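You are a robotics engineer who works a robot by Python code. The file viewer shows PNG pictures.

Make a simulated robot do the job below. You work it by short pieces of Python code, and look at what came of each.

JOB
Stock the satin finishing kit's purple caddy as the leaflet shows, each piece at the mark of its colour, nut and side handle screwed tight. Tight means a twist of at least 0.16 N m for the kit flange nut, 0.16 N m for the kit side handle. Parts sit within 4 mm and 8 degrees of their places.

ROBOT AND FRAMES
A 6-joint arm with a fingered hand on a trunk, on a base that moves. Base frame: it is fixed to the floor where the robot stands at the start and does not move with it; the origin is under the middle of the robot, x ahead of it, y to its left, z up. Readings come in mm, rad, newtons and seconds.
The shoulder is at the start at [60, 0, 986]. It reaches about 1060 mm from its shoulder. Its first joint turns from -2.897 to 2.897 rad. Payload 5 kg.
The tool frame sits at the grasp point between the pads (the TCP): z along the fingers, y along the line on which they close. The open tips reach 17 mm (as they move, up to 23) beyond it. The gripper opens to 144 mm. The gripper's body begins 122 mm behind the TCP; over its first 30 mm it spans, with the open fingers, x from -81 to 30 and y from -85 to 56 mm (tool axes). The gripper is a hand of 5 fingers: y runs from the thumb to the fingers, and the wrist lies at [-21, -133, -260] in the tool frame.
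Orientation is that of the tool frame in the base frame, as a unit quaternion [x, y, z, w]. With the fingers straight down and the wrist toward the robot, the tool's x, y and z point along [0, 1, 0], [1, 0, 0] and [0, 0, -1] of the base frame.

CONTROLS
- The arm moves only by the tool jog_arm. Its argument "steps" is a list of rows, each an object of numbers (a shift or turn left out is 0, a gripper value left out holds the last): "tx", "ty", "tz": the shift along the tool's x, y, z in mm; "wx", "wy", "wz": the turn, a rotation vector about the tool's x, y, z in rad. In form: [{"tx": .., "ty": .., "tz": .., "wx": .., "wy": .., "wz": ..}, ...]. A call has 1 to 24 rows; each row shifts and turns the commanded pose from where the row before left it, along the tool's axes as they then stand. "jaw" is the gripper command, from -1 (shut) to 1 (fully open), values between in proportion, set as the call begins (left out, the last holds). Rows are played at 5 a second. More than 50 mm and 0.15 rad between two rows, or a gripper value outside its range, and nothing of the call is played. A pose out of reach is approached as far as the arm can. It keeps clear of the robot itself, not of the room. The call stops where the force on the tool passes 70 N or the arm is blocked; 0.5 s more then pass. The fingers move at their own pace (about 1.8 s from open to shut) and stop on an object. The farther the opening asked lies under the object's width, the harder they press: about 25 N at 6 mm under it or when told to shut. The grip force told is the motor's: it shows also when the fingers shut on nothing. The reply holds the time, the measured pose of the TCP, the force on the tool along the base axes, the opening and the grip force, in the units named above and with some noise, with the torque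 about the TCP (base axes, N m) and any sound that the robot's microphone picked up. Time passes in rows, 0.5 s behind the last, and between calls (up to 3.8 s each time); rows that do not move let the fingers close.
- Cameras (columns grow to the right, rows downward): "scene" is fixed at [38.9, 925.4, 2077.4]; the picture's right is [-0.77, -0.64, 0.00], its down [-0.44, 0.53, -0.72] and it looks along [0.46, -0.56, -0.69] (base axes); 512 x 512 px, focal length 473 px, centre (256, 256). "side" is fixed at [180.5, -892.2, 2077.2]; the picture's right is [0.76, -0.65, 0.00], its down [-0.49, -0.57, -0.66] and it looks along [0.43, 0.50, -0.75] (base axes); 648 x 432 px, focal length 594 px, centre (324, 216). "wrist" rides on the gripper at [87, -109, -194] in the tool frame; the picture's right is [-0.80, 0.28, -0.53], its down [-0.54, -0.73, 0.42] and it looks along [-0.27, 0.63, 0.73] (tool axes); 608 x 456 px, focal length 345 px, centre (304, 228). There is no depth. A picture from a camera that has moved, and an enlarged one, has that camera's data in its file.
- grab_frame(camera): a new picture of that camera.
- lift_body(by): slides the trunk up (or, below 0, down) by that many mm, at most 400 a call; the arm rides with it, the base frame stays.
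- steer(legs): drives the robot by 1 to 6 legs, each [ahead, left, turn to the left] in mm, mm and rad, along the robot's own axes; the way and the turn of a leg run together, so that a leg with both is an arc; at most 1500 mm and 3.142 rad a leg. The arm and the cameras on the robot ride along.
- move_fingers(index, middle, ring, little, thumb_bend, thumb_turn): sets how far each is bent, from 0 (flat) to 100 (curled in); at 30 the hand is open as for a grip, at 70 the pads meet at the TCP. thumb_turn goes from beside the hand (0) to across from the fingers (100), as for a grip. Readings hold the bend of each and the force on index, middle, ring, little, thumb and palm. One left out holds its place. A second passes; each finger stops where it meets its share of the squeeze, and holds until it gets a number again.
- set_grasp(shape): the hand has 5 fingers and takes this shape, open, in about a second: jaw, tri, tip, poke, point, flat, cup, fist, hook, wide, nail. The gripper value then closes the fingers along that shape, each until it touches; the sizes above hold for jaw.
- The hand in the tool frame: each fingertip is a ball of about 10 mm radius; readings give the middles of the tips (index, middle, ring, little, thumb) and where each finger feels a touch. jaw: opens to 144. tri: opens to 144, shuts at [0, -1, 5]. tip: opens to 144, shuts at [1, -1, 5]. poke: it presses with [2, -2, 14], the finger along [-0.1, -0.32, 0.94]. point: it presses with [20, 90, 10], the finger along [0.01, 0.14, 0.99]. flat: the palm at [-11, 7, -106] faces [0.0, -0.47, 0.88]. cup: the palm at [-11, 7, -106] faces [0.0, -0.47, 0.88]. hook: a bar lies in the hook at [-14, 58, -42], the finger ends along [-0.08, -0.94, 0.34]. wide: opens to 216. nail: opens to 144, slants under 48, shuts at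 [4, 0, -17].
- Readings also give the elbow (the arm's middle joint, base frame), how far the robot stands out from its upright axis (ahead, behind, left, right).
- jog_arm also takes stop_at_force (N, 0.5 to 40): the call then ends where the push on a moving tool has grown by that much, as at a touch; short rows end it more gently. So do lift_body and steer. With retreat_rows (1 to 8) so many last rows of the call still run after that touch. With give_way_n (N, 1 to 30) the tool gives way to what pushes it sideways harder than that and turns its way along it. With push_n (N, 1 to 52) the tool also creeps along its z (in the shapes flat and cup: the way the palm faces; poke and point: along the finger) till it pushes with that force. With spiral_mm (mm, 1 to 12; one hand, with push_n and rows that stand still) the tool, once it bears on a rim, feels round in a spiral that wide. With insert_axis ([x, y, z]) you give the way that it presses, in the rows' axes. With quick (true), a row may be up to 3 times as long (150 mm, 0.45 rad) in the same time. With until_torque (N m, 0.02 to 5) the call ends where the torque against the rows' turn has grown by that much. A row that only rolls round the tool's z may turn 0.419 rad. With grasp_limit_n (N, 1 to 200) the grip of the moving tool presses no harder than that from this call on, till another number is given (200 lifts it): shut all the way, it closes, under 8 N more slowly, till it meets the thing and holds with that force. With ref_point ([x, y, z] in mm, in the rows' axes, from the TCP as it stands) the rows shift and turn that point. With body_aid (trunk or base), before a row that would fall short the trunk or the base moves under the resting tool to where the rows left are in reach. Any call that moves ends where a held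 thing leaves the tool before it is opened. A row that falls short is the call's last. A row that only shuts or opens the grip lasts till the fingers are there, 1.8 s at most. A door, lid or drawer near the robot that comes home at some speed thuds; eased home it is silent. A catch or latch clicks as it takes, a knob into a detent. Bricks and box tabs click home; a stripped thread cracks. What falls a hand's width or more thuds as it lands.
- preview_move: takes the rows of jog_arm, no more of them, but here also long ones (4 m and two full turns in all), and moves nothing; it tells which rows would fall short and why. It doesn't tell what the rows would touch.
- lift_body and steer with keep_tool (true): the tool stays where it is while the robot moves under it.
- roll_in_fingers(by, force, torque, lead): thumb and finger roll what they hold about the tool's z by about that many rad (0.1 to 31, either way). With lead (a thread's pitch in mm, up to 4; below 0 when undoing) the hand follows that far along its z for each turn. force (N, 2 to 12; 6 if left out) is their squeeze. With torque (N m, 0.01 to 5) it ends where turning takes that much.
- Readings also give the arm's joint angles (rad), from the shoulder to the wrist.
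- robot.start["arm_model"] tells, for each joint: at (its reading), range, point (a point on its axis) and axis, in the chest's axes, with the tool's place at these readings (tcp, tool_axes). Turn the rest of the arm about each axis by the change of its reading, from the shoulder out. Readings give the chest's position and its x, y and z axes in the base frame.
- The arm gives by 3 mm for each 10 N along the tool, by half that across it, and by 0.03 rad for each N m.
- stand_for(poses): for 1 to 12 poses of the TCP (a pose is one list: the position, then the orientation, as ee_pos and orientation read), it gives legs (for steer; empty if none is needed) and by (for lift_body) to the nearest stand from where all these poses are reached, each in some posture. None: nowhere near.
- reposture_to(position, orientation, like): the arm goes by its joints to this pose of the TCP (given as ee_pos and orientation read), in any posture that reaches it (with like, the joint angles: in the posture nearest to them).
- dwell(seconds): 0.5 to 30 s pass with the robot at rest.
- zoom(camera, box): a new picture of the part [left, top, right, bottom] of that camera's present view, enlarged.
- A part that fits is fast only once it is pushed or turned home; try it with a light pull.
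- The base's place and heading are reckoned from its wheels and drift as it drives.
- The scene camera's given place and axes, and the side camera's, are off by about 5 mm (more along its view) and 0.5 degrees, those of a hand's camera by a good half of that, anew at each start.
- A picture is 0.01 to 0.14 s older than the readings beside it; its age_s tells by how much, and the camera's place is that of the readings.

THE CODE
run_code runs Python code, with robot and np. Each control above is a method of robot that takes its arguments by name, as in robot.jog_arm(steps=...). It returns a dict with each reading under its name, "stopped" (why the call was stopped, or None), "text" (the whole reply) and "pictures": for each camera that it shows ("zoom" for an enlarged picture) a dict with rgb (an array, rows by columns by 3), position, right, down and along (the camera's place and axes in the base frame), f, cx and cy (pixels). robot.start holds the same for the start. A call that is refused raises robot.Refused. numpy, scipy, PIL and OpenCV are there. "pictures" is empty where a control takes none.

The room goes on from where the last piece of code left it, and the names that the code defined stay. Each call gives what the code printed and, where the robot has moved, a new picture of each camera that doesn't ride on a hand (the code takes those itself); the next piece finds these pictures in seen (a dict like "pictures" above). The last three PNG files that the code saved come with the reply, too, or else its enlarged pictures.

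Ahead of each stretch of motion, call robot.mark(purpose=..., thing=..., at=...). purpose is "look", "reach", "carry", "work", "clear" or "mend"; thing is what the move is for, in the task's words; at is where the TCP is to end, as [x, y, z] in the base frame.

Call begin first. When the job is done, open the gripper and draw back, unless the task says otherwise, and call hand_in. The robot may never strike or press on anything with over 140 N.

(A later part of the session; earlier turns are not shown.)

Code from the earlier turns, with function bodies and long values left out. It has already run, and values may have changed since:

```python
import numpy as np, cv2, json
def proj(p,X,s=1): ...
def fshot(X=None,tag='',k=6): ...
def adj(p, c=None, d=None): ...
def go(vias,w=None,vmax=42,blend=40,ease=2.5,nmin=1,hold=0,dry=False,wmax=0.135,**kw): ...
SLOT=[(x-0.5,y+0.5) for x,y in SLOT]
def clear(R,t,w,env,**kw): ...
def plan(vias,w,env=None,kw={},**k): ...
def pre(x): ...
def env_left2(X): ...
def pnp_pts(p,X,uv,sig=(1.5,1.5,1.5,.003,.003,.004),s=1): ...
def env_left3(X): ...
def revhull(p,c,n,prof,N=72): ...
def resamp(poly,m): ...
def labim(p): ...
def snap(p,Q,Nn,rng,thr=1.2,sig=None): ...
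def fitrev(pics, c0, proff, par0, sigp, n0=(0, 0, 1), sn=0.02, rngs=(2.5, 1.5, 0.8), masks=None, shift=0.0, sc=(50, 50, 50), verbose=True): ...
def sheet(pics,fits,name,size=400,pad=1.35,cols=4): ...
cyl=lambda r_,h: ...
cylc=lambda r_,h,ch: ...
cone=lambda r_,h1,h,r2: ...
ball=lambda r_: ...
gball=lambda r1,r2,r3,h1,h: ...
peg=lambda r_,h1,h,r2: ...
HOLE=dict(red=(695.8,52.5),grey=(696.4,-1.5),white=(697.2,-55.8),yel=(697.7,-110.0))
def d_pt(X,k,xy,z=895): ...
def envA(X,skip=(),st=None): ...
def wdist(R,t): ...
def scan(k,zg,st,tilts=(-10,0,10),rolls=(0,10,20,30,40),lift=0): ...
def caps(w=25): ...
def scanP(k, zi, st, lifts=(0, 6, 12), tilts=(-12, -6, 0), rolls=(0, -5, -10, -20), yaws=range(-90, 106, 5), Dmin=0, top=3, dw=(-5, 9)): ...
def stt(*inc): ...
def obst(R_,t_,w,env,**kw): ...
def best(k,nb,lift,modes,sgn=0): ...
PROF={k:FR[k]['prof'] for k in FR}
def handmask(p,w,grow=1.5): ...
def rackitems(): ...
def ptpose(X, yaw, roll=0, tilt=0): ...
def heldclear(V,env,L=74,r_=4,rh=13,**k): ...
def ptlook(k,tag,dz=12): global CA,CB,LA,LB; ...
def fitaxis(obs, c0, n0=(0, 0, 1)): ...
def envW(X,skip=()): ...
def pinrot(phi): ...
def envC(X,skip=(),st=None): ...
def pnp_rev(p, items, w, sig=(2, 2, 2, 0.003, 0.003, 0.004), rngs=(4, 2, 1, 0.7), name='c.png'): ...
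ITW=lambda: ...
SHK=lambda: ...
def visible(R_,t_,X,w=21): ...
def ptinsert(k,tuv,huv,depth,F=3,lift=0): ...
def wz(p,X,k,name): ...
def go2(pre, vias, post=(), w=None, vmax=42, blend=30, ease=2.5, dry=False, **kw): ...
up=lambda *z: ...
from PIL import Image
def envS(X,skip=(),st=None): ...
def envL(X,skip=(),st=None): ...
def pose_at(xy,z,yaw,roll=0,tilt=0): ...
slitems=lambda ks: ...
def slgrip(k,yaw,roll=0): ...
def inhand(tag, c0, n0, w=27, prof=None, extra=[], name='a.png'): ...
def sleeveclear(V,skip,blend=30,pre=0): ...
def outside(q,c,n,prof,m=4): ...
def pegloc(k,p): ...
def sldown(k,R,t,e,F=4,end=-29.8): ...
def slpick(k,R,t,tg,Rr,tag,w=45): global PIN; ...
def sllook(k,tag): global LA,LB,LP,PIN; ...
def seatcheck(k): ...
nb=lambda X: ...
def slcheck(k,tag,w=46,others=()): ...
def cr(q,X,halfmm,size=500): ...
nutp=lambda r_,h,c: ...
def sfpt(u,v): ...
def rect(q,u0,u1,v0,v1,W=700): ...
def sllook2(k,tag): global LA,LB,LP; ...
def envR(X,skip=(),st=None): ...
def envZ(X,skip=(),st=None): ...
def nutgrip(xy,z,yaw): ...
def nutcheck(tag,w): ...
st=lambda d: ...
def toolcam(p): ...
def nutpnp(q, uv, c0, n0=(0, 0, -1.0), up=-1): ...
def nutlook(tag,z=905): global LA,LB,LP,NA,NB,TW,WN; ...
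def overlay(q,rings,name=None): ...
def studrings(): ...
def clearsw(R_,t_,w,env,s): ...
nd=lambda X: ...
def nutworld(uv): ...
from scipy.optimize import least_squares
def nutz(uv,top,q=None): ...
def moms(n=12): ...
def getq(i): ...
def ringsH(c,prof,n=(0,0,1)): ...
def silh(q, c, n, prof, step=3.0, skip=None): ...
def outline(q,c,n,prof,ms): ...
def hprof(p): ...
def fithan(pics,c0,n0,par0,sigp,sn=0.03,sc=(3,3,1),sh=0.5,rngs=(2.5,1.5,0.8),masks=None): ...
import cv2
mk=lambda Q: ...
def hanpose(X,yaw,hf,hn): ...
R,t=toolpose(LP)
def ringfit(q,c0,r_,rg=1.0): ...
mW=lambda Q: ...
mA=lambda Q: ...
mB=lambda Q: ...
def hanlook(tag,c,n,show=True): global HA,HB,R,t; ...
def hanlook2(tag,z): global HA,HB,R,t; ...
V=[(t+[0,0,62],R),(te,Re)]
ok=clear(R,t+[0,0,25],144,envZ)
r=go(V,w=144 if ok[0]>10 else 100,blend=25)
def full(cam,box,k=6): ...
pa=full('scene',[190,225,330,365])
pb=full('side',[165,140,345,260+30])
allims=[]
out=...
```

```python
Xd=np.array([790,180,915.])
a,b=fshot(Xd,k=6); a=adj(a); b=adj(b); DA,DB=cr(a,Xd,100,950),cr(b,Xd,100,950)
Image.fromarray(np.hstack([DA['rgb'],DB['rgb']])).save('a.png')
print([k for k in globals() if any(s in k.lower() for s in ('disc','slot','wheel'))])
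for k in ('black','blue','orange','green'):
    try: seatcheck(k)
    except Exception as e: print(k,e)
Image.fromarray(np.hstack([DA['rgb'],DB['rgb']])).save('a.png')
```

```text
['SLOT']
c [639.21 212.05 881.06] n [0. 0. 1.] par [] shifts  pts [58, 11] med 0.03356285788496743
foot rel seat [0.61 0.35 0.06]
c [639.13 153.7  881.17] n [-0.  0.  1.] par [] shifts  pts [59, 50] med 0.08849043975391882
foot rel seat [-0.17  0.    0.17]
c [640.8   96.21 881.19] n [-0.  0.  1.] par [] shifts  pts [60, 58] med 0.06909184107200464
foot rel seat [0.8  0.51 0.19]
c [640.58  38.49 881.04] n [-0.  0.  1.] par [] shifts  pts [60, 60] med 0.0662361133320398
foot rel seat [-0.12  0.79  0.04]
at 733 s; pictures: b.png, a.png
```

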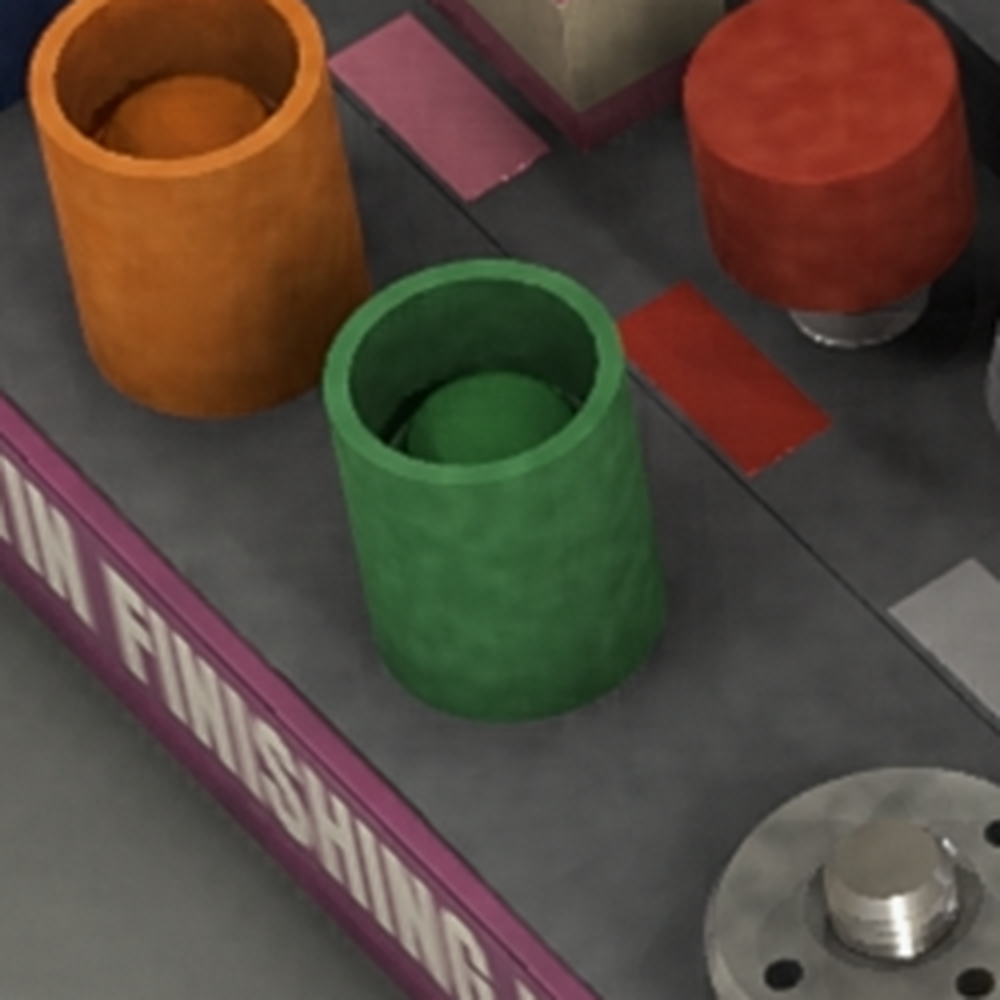

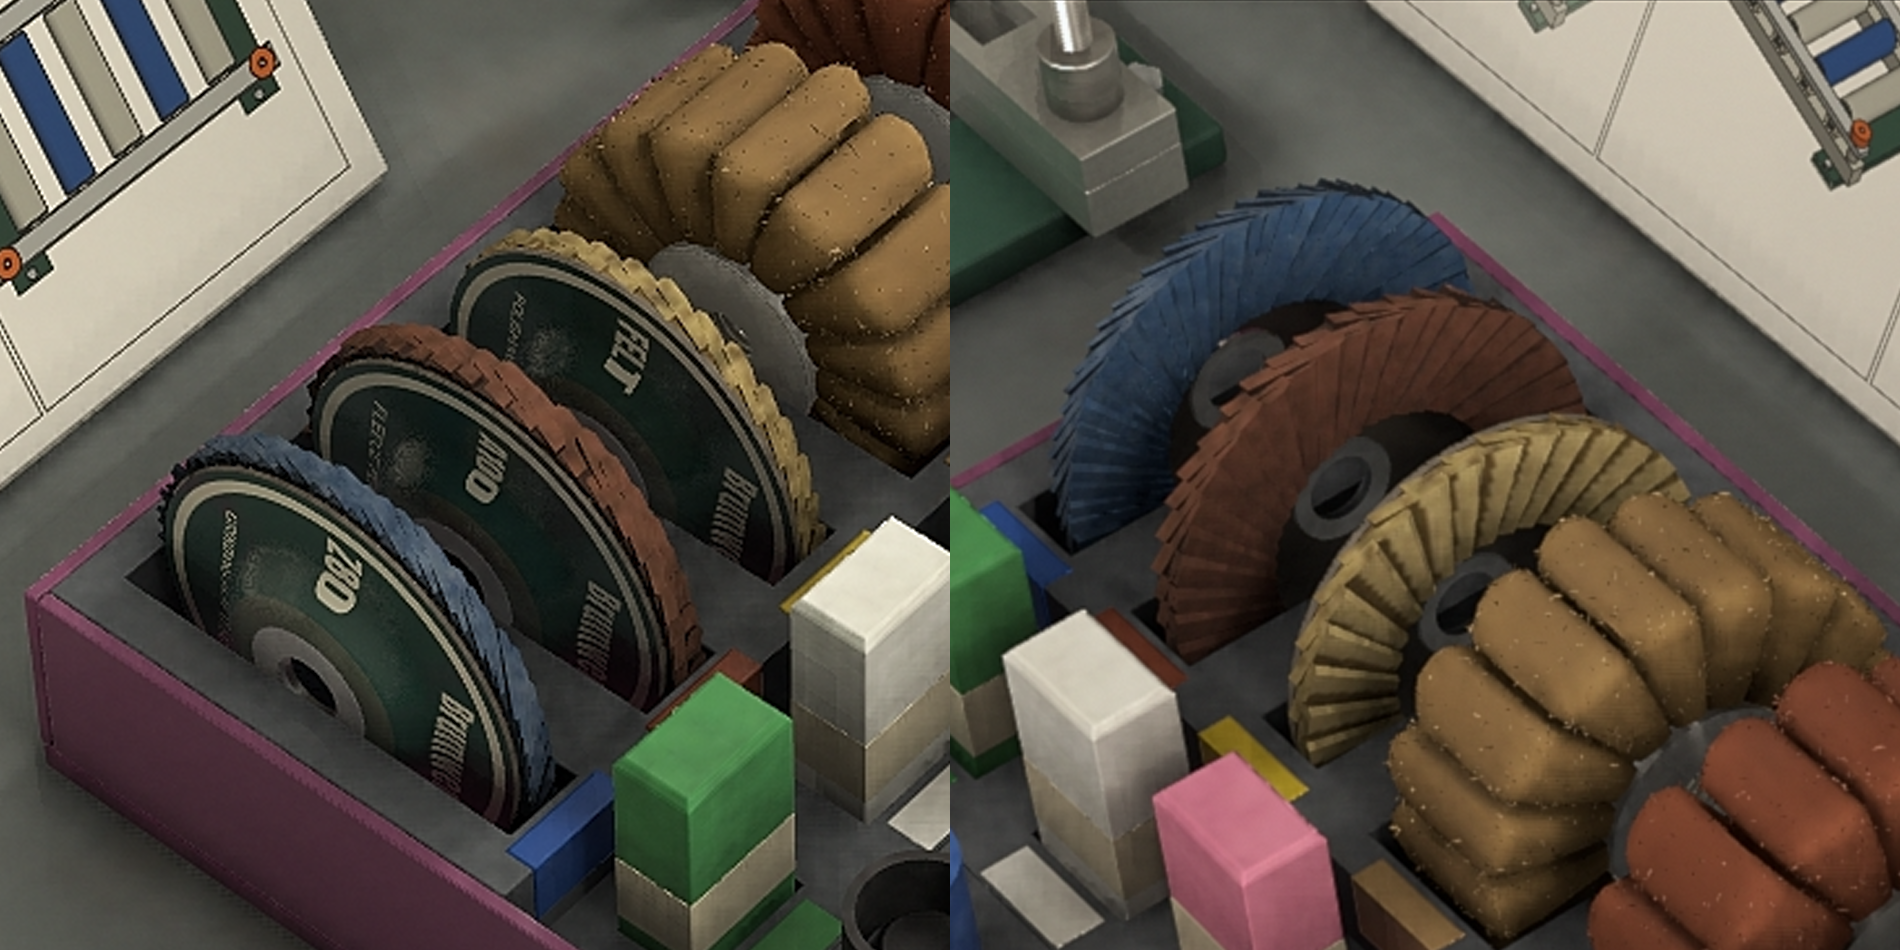

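```python
print(SLOT)
from scipy.ndimage import map_coordinates,gaussian_filter
G=gaussian_filter(DA['rgb'].astype(float).mean(2),1.2)
pts={'blue':[(177,540),(181,505),(210,487),(260,490),(320,520),(380,570),(440,645),(480,720),(498,780)],
'red':[(330,430),(340,395),(380,377),(440,392),(500,430),(560,490),(610,570),(638,640),(643,690)],
'yel':[(467,320),(478,285),(520,270),(580,290),(640,335),(700,400),(750,475),(777,550)]}
from scipy.spatial import cKDTree
im=DA['rgb'].copy()
for (k,P),y0 in zip(pts.items(),(222,184,146)):
    P=np.array(P,float)
    def ring(x,an):
        n_=np.array([np.sin(x[3]),np.cos(x[3]),np.tan(x[4])]); n_/=np.linalg.norm(n_)
        e1=np.cross(n_,[0,0,1]); e1/=np.linalg.norm(e1); e2=np.cross(e1,n_)
        return np.array([proj(DA,x[:3]+x[5]*(e1*np.cos(a)+e2*np.sin(a))) for a in an])
    an=np.radians(np.linspace(-20,200,440))
    x0=np.array([795,y0,911,0,0,52.])
    def dist(x,P):
        U=ring(x,an); i=np.clip(cKDTree(U).query(P)[1],1,len(U)-2); T=U[i+1]-U[i-1]; T/=np.linalg.norm(T,axis=1)[:,None]
        return (P-U[i])[:,0]*T[:,1]-(P-U[i])[:,1]*T[:,0]
    sg=np.array([20,30,3,0.2,0.3,5])
    x=least_squares(lambda x:np.r_[dist(x,P)/3,(x-x0)/sg],x0).x
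    for it in range(2):
        aa=np.radians(np.linspace(18,178,60)); U=ring(x,aa); N=ring(x+[0,0,0,0,0,0.3],aa)-U; N/=np.linalg.norm(N,axis=1)[:,None]
        s=np.linspace(-5,5,41); v=np.array([map_coordinates(G,[(U+N*d)[:,1],(U+N*d)[:,0]],order=1) for d in s]); j=v.argmax(0); good=(j>1)&(j<39)
        Q=(U+N*s[j][:,None])[good]
        rs=least_squares(lambda x:np.r_[dist(x,Q)/0.7,(x-x0)/sg],x,loss='soft_l1'); x=rs.x
    print(k,np.round(x[:3],1),'yaw %.1f lean %.1f r %.1f'%(np.degrees(x[3]),np.degrees(x[4]),x[5]),good.sum(),'rms %.2f'%np.sqrt(np.mean(dist(x,Q)**2)))
    for u in ring(x,aa): cv2.circle(im,(int(u[0]),int(u[1])),1,(0,255,0),-1)
Image.fromarray(im).save('a.png')
```

```text
[(778.5, 230.8), (779.0, 188.1), (779.7, 145.6), (780.2, 91.5), (781.0, 25.7), (781.7, -40.2), (782.7, -108.7)]
blue [781.  232.6 910.7] yaw -1.3 lean -3.0 r 44.1 56 rms 0.87
red [779.2 188.9 910.7] yaw -0.7 lean -4.9 r 43.1 58 rms 1.27
yel [775.8 150.  910.7] yaw 2.2 lean -6.1 r 46.1 40 rms 1.52
at 733 s; pictures: a.png
```

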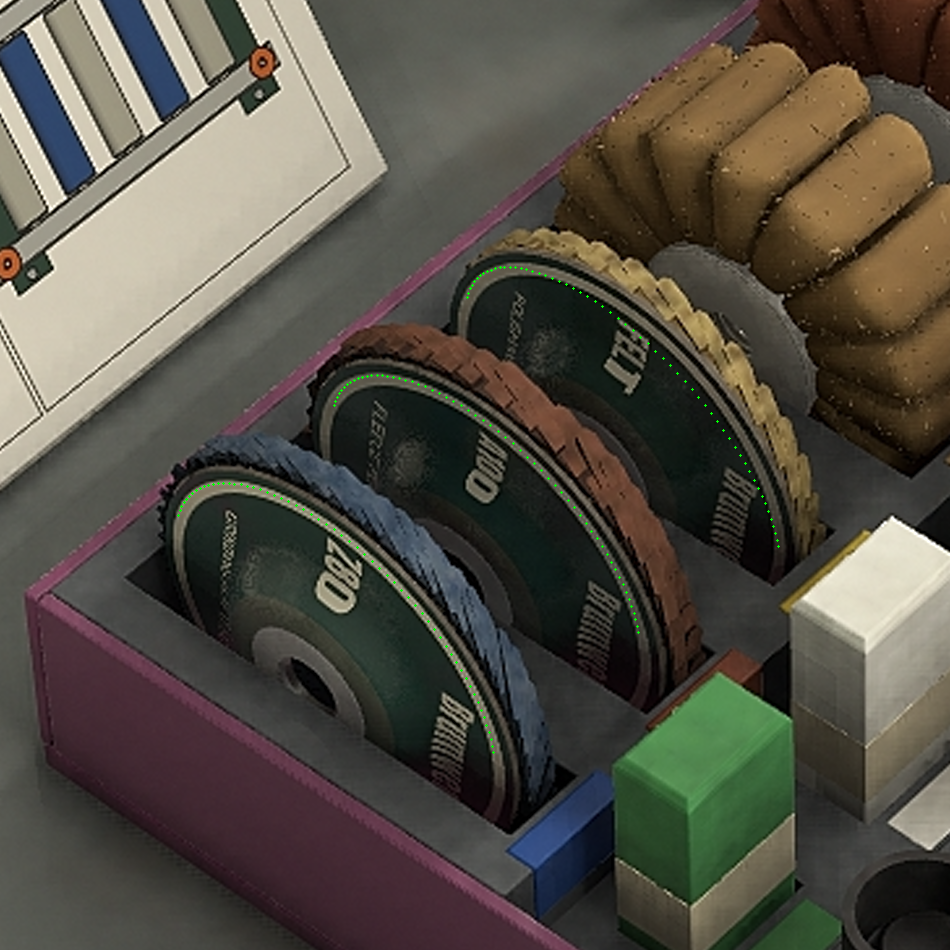

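```python
pts['yel']=[(466,322),(470,290),(500,266),(545,268),(600,297),(660,347),(715,415),(758,485),(778,550),(779,572)]
pts['red']=[(327,445),(331,405),(372,375),(440,392),(500,428),(560,485),(610,565),(640,640),(643,690)]
pts['blue']=[(190,610),(177,545),(183,505),(215,485),(260,490),(320,520),(380,570),(440,645),(480,720),(497,790)]
K=list(pts); Qs=[np.array(pts[k],float) for k in K]
def xi(z,i): return np.array([z[2+4*i],z[3+4*i],z[0],z[4+4*i],z[5+4*i],z[1]])
z0=np.r_[905,44,np.concatenate([[SLOT[i][0],SLOT[i][1]+2,-0.012,0] for i in range(3)])]
sz=np.r_[8,4,np.tile([1.2,4,0.012,0.2],3)]
an=np.radians(np.linspace(-30,210,480))
z=least_squares(lambda z:np.r_[np.concatenate([dist(xi(z,i),Qs[i])/3 for i in range(3)]),(z-z0)/sz],z0).x
for it in range(3):
    Qs=[]
    for i in range(3):
        x=xi(z,i); aa=np.radians(np.linspace(5 if i==0 else 20,185,70)); U=ring(x,aa); N=ring(x+[0,0,0,0,0,0.3],aa)-U; N/=np.linalg.norm(N,axis=1)[:,None]
        s=np.linspace(-5,5,41); v=np.array([map_coordinates(G,[(U+N*d)[:,1],(U+N*d)[:,0]],order=1) for d in s]); j=v.argmax(0); good=(j>1)&(j<39)&(v.max(0)>60)
        Qs.append((U+N*s[j][:,None])[good])
    z=least_squares(lambda z:np.r_[np.concatenate([dist(xi(z,i),Qs[i])/0.8 for i in range(3)]),(z-z0)/sz],z,loss='soft_l1').x
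im=DA['rgb'].copy()
for i,k in enumerate(K):
    x=xi(z,i); print(k,np.round(x[:3],1),'rel slot',np.round(x[:2]-SLOT[i],1),'yaw %.1f lean %.1f r %.1f'%(np.degrees(x[3]),np.degrees(x[4]),x[5]),len(Qs[i]),'rms %.2f'%np.sqrt(np.mean(dist(x,Qs[i])**2)))
    for u in ring(x,np.radians(np.linspace(0,190,70))): cv2.circle(im,(int(u[0]),int(u[1])),1,(0,255,0),-1)
Image.fromarray(im).save('a.png')
s0=robot.start['pictures']; 
g=robot.grab_frame(camera='scene')['pictures']['scene']['rgb']; h=robot.grab_frame(camera='side')['pictures']['side']['rgb']
Image.fromarray(np.hstack([s0['scene']['rgb'],g])).resize((1800,900),Image.LANCZOS).save('b.png')
Image.fromarray(np.hstack([s0['side']['rgb'],h])).resize((1944,648),Image.LANCZOS).save('c.png')
```

```text
blue [781.4 231.9 909.8] rel slot [2.9 1.1] yaw -0.9 lean -3.4 r 44.3 66 rms 1.15
red [779.  190.5 909.8] rel slot [-0.   2.4] yaw -1.2 lean -3.0 r 44.3 64 rms 0.87
yel [778.4 148.7 909.8] rel slot [-1.3  3.1] yaw -1.0 lean -2.0 r 44.3 65 rms 1.09
at 733 s; pictures: a.png, b.png, c.png
```

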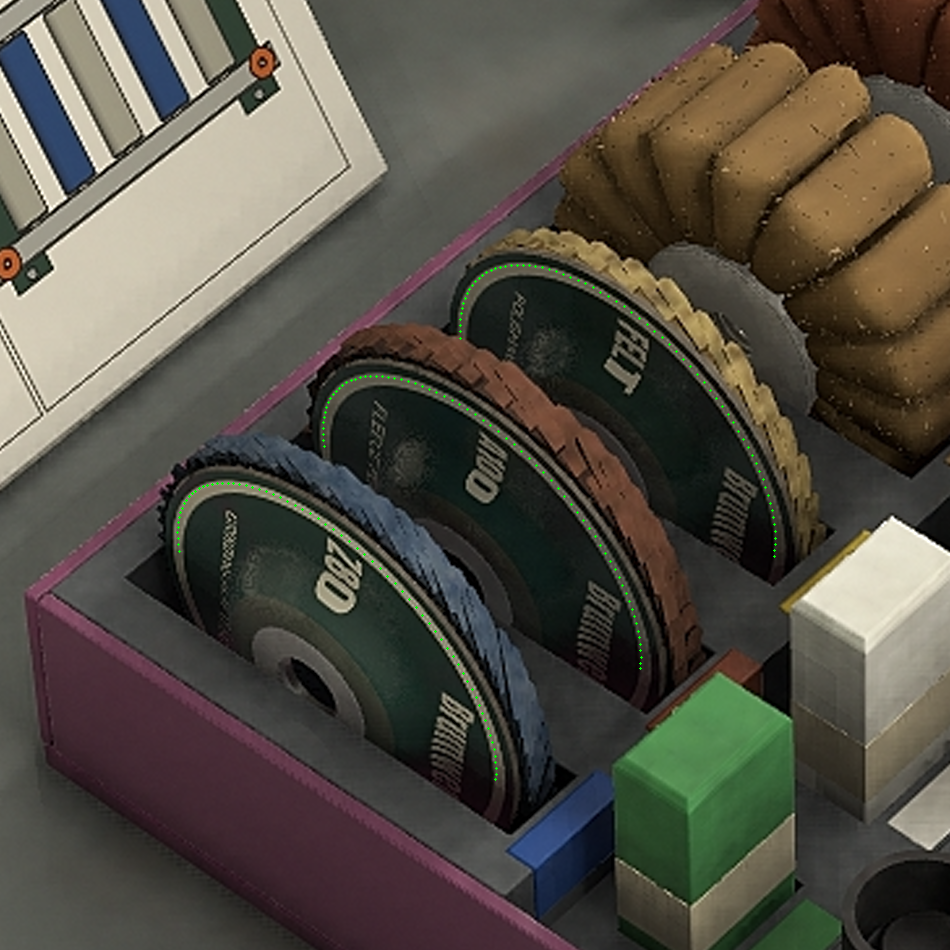

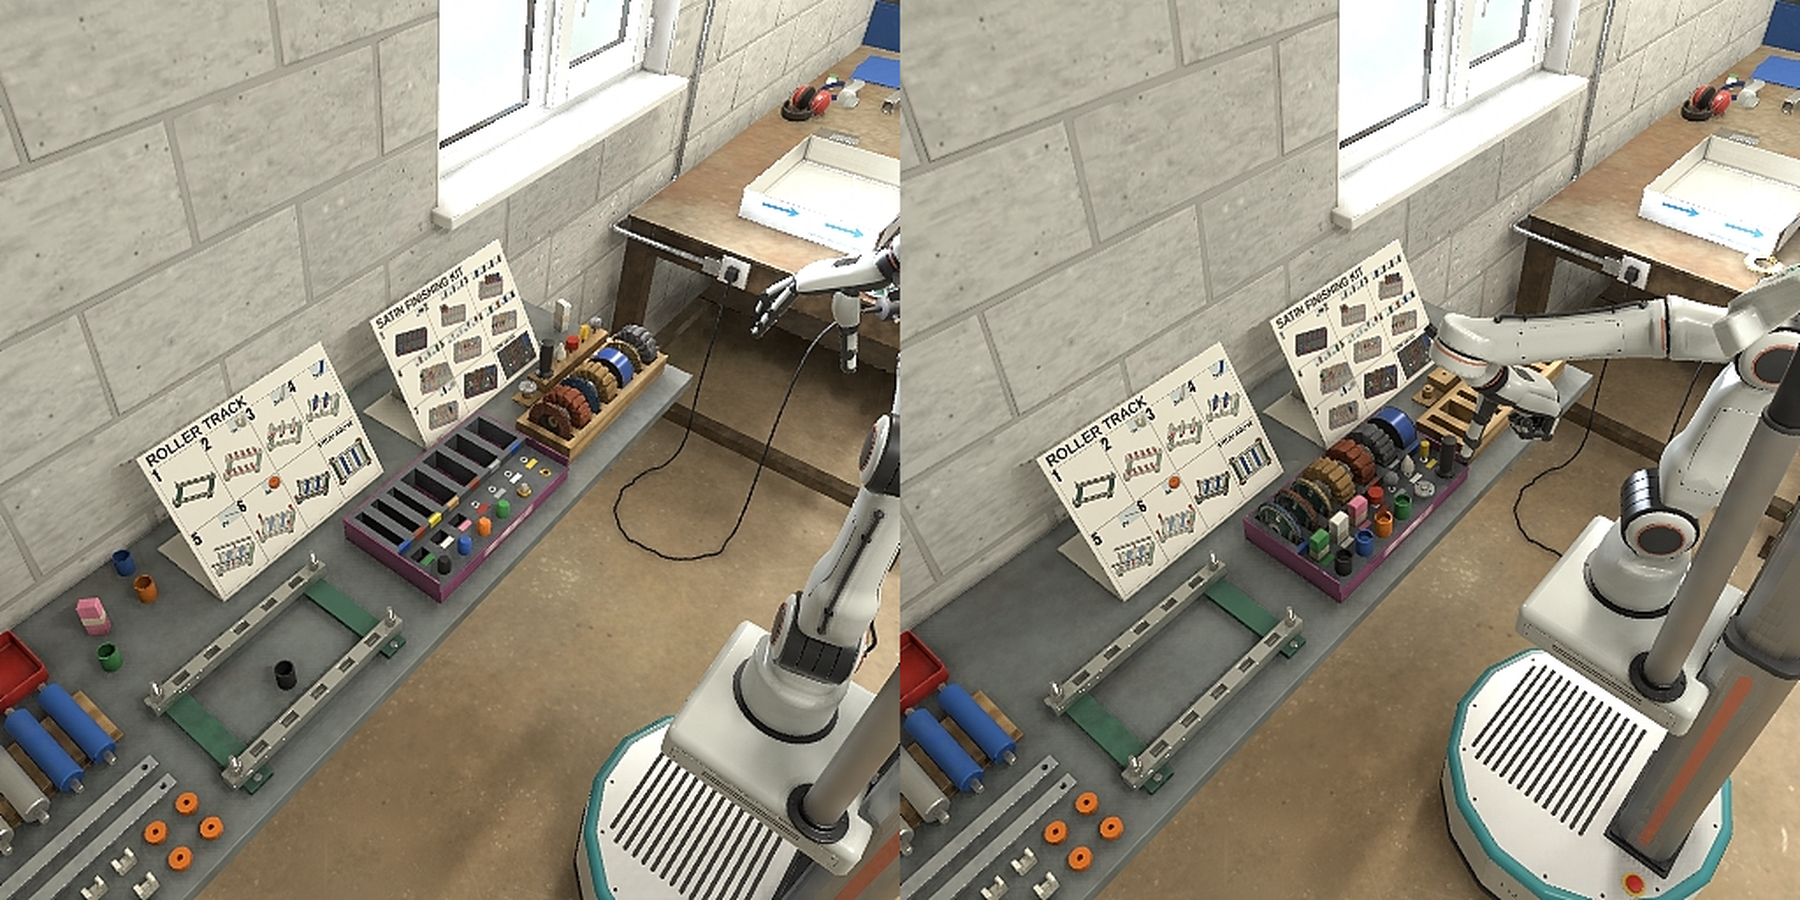

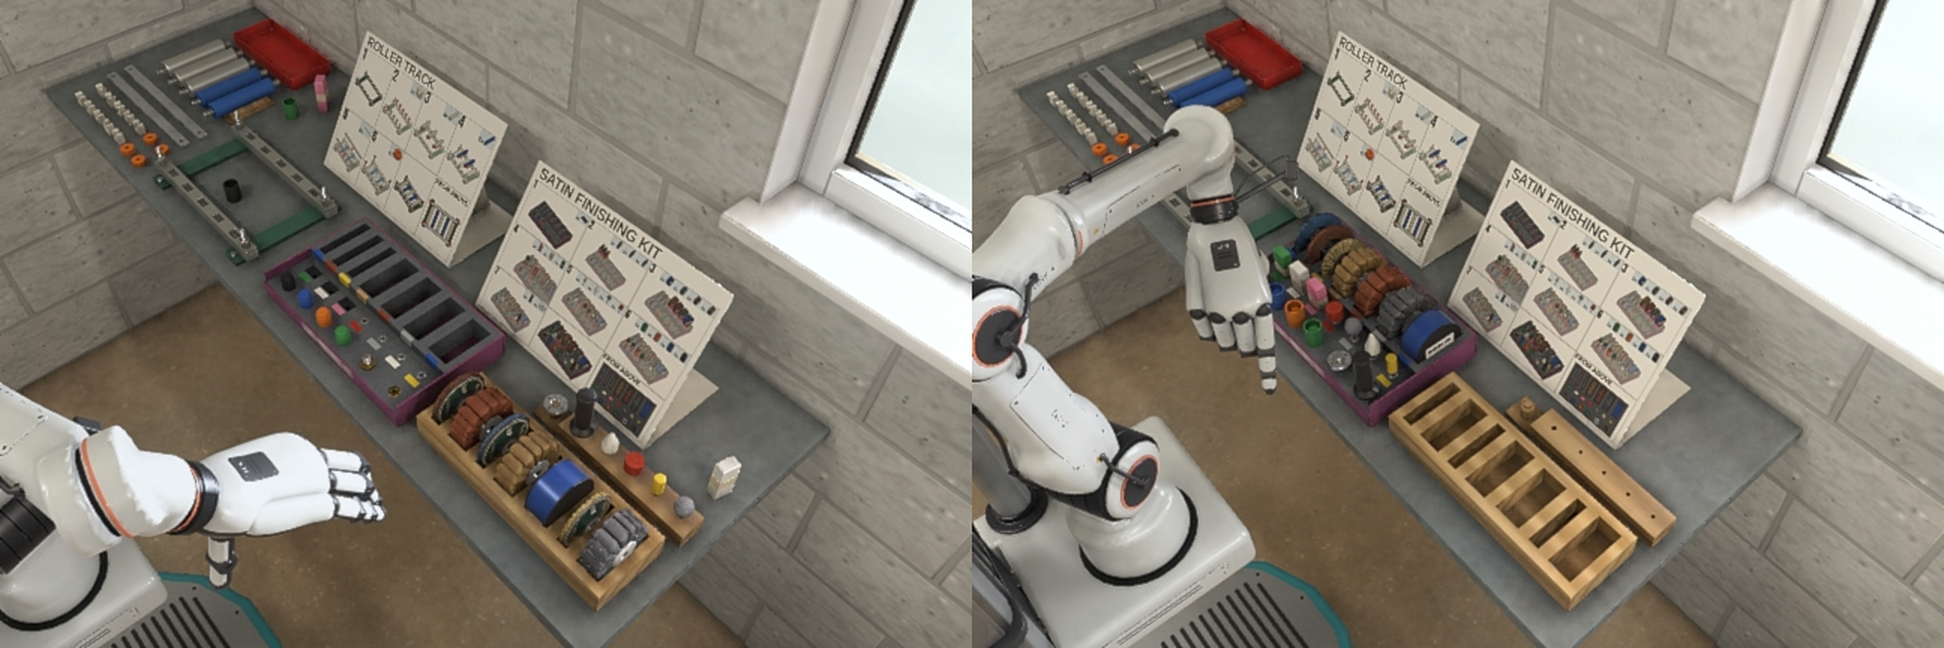

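Request:
hand_in()

```text
Handed in.
```

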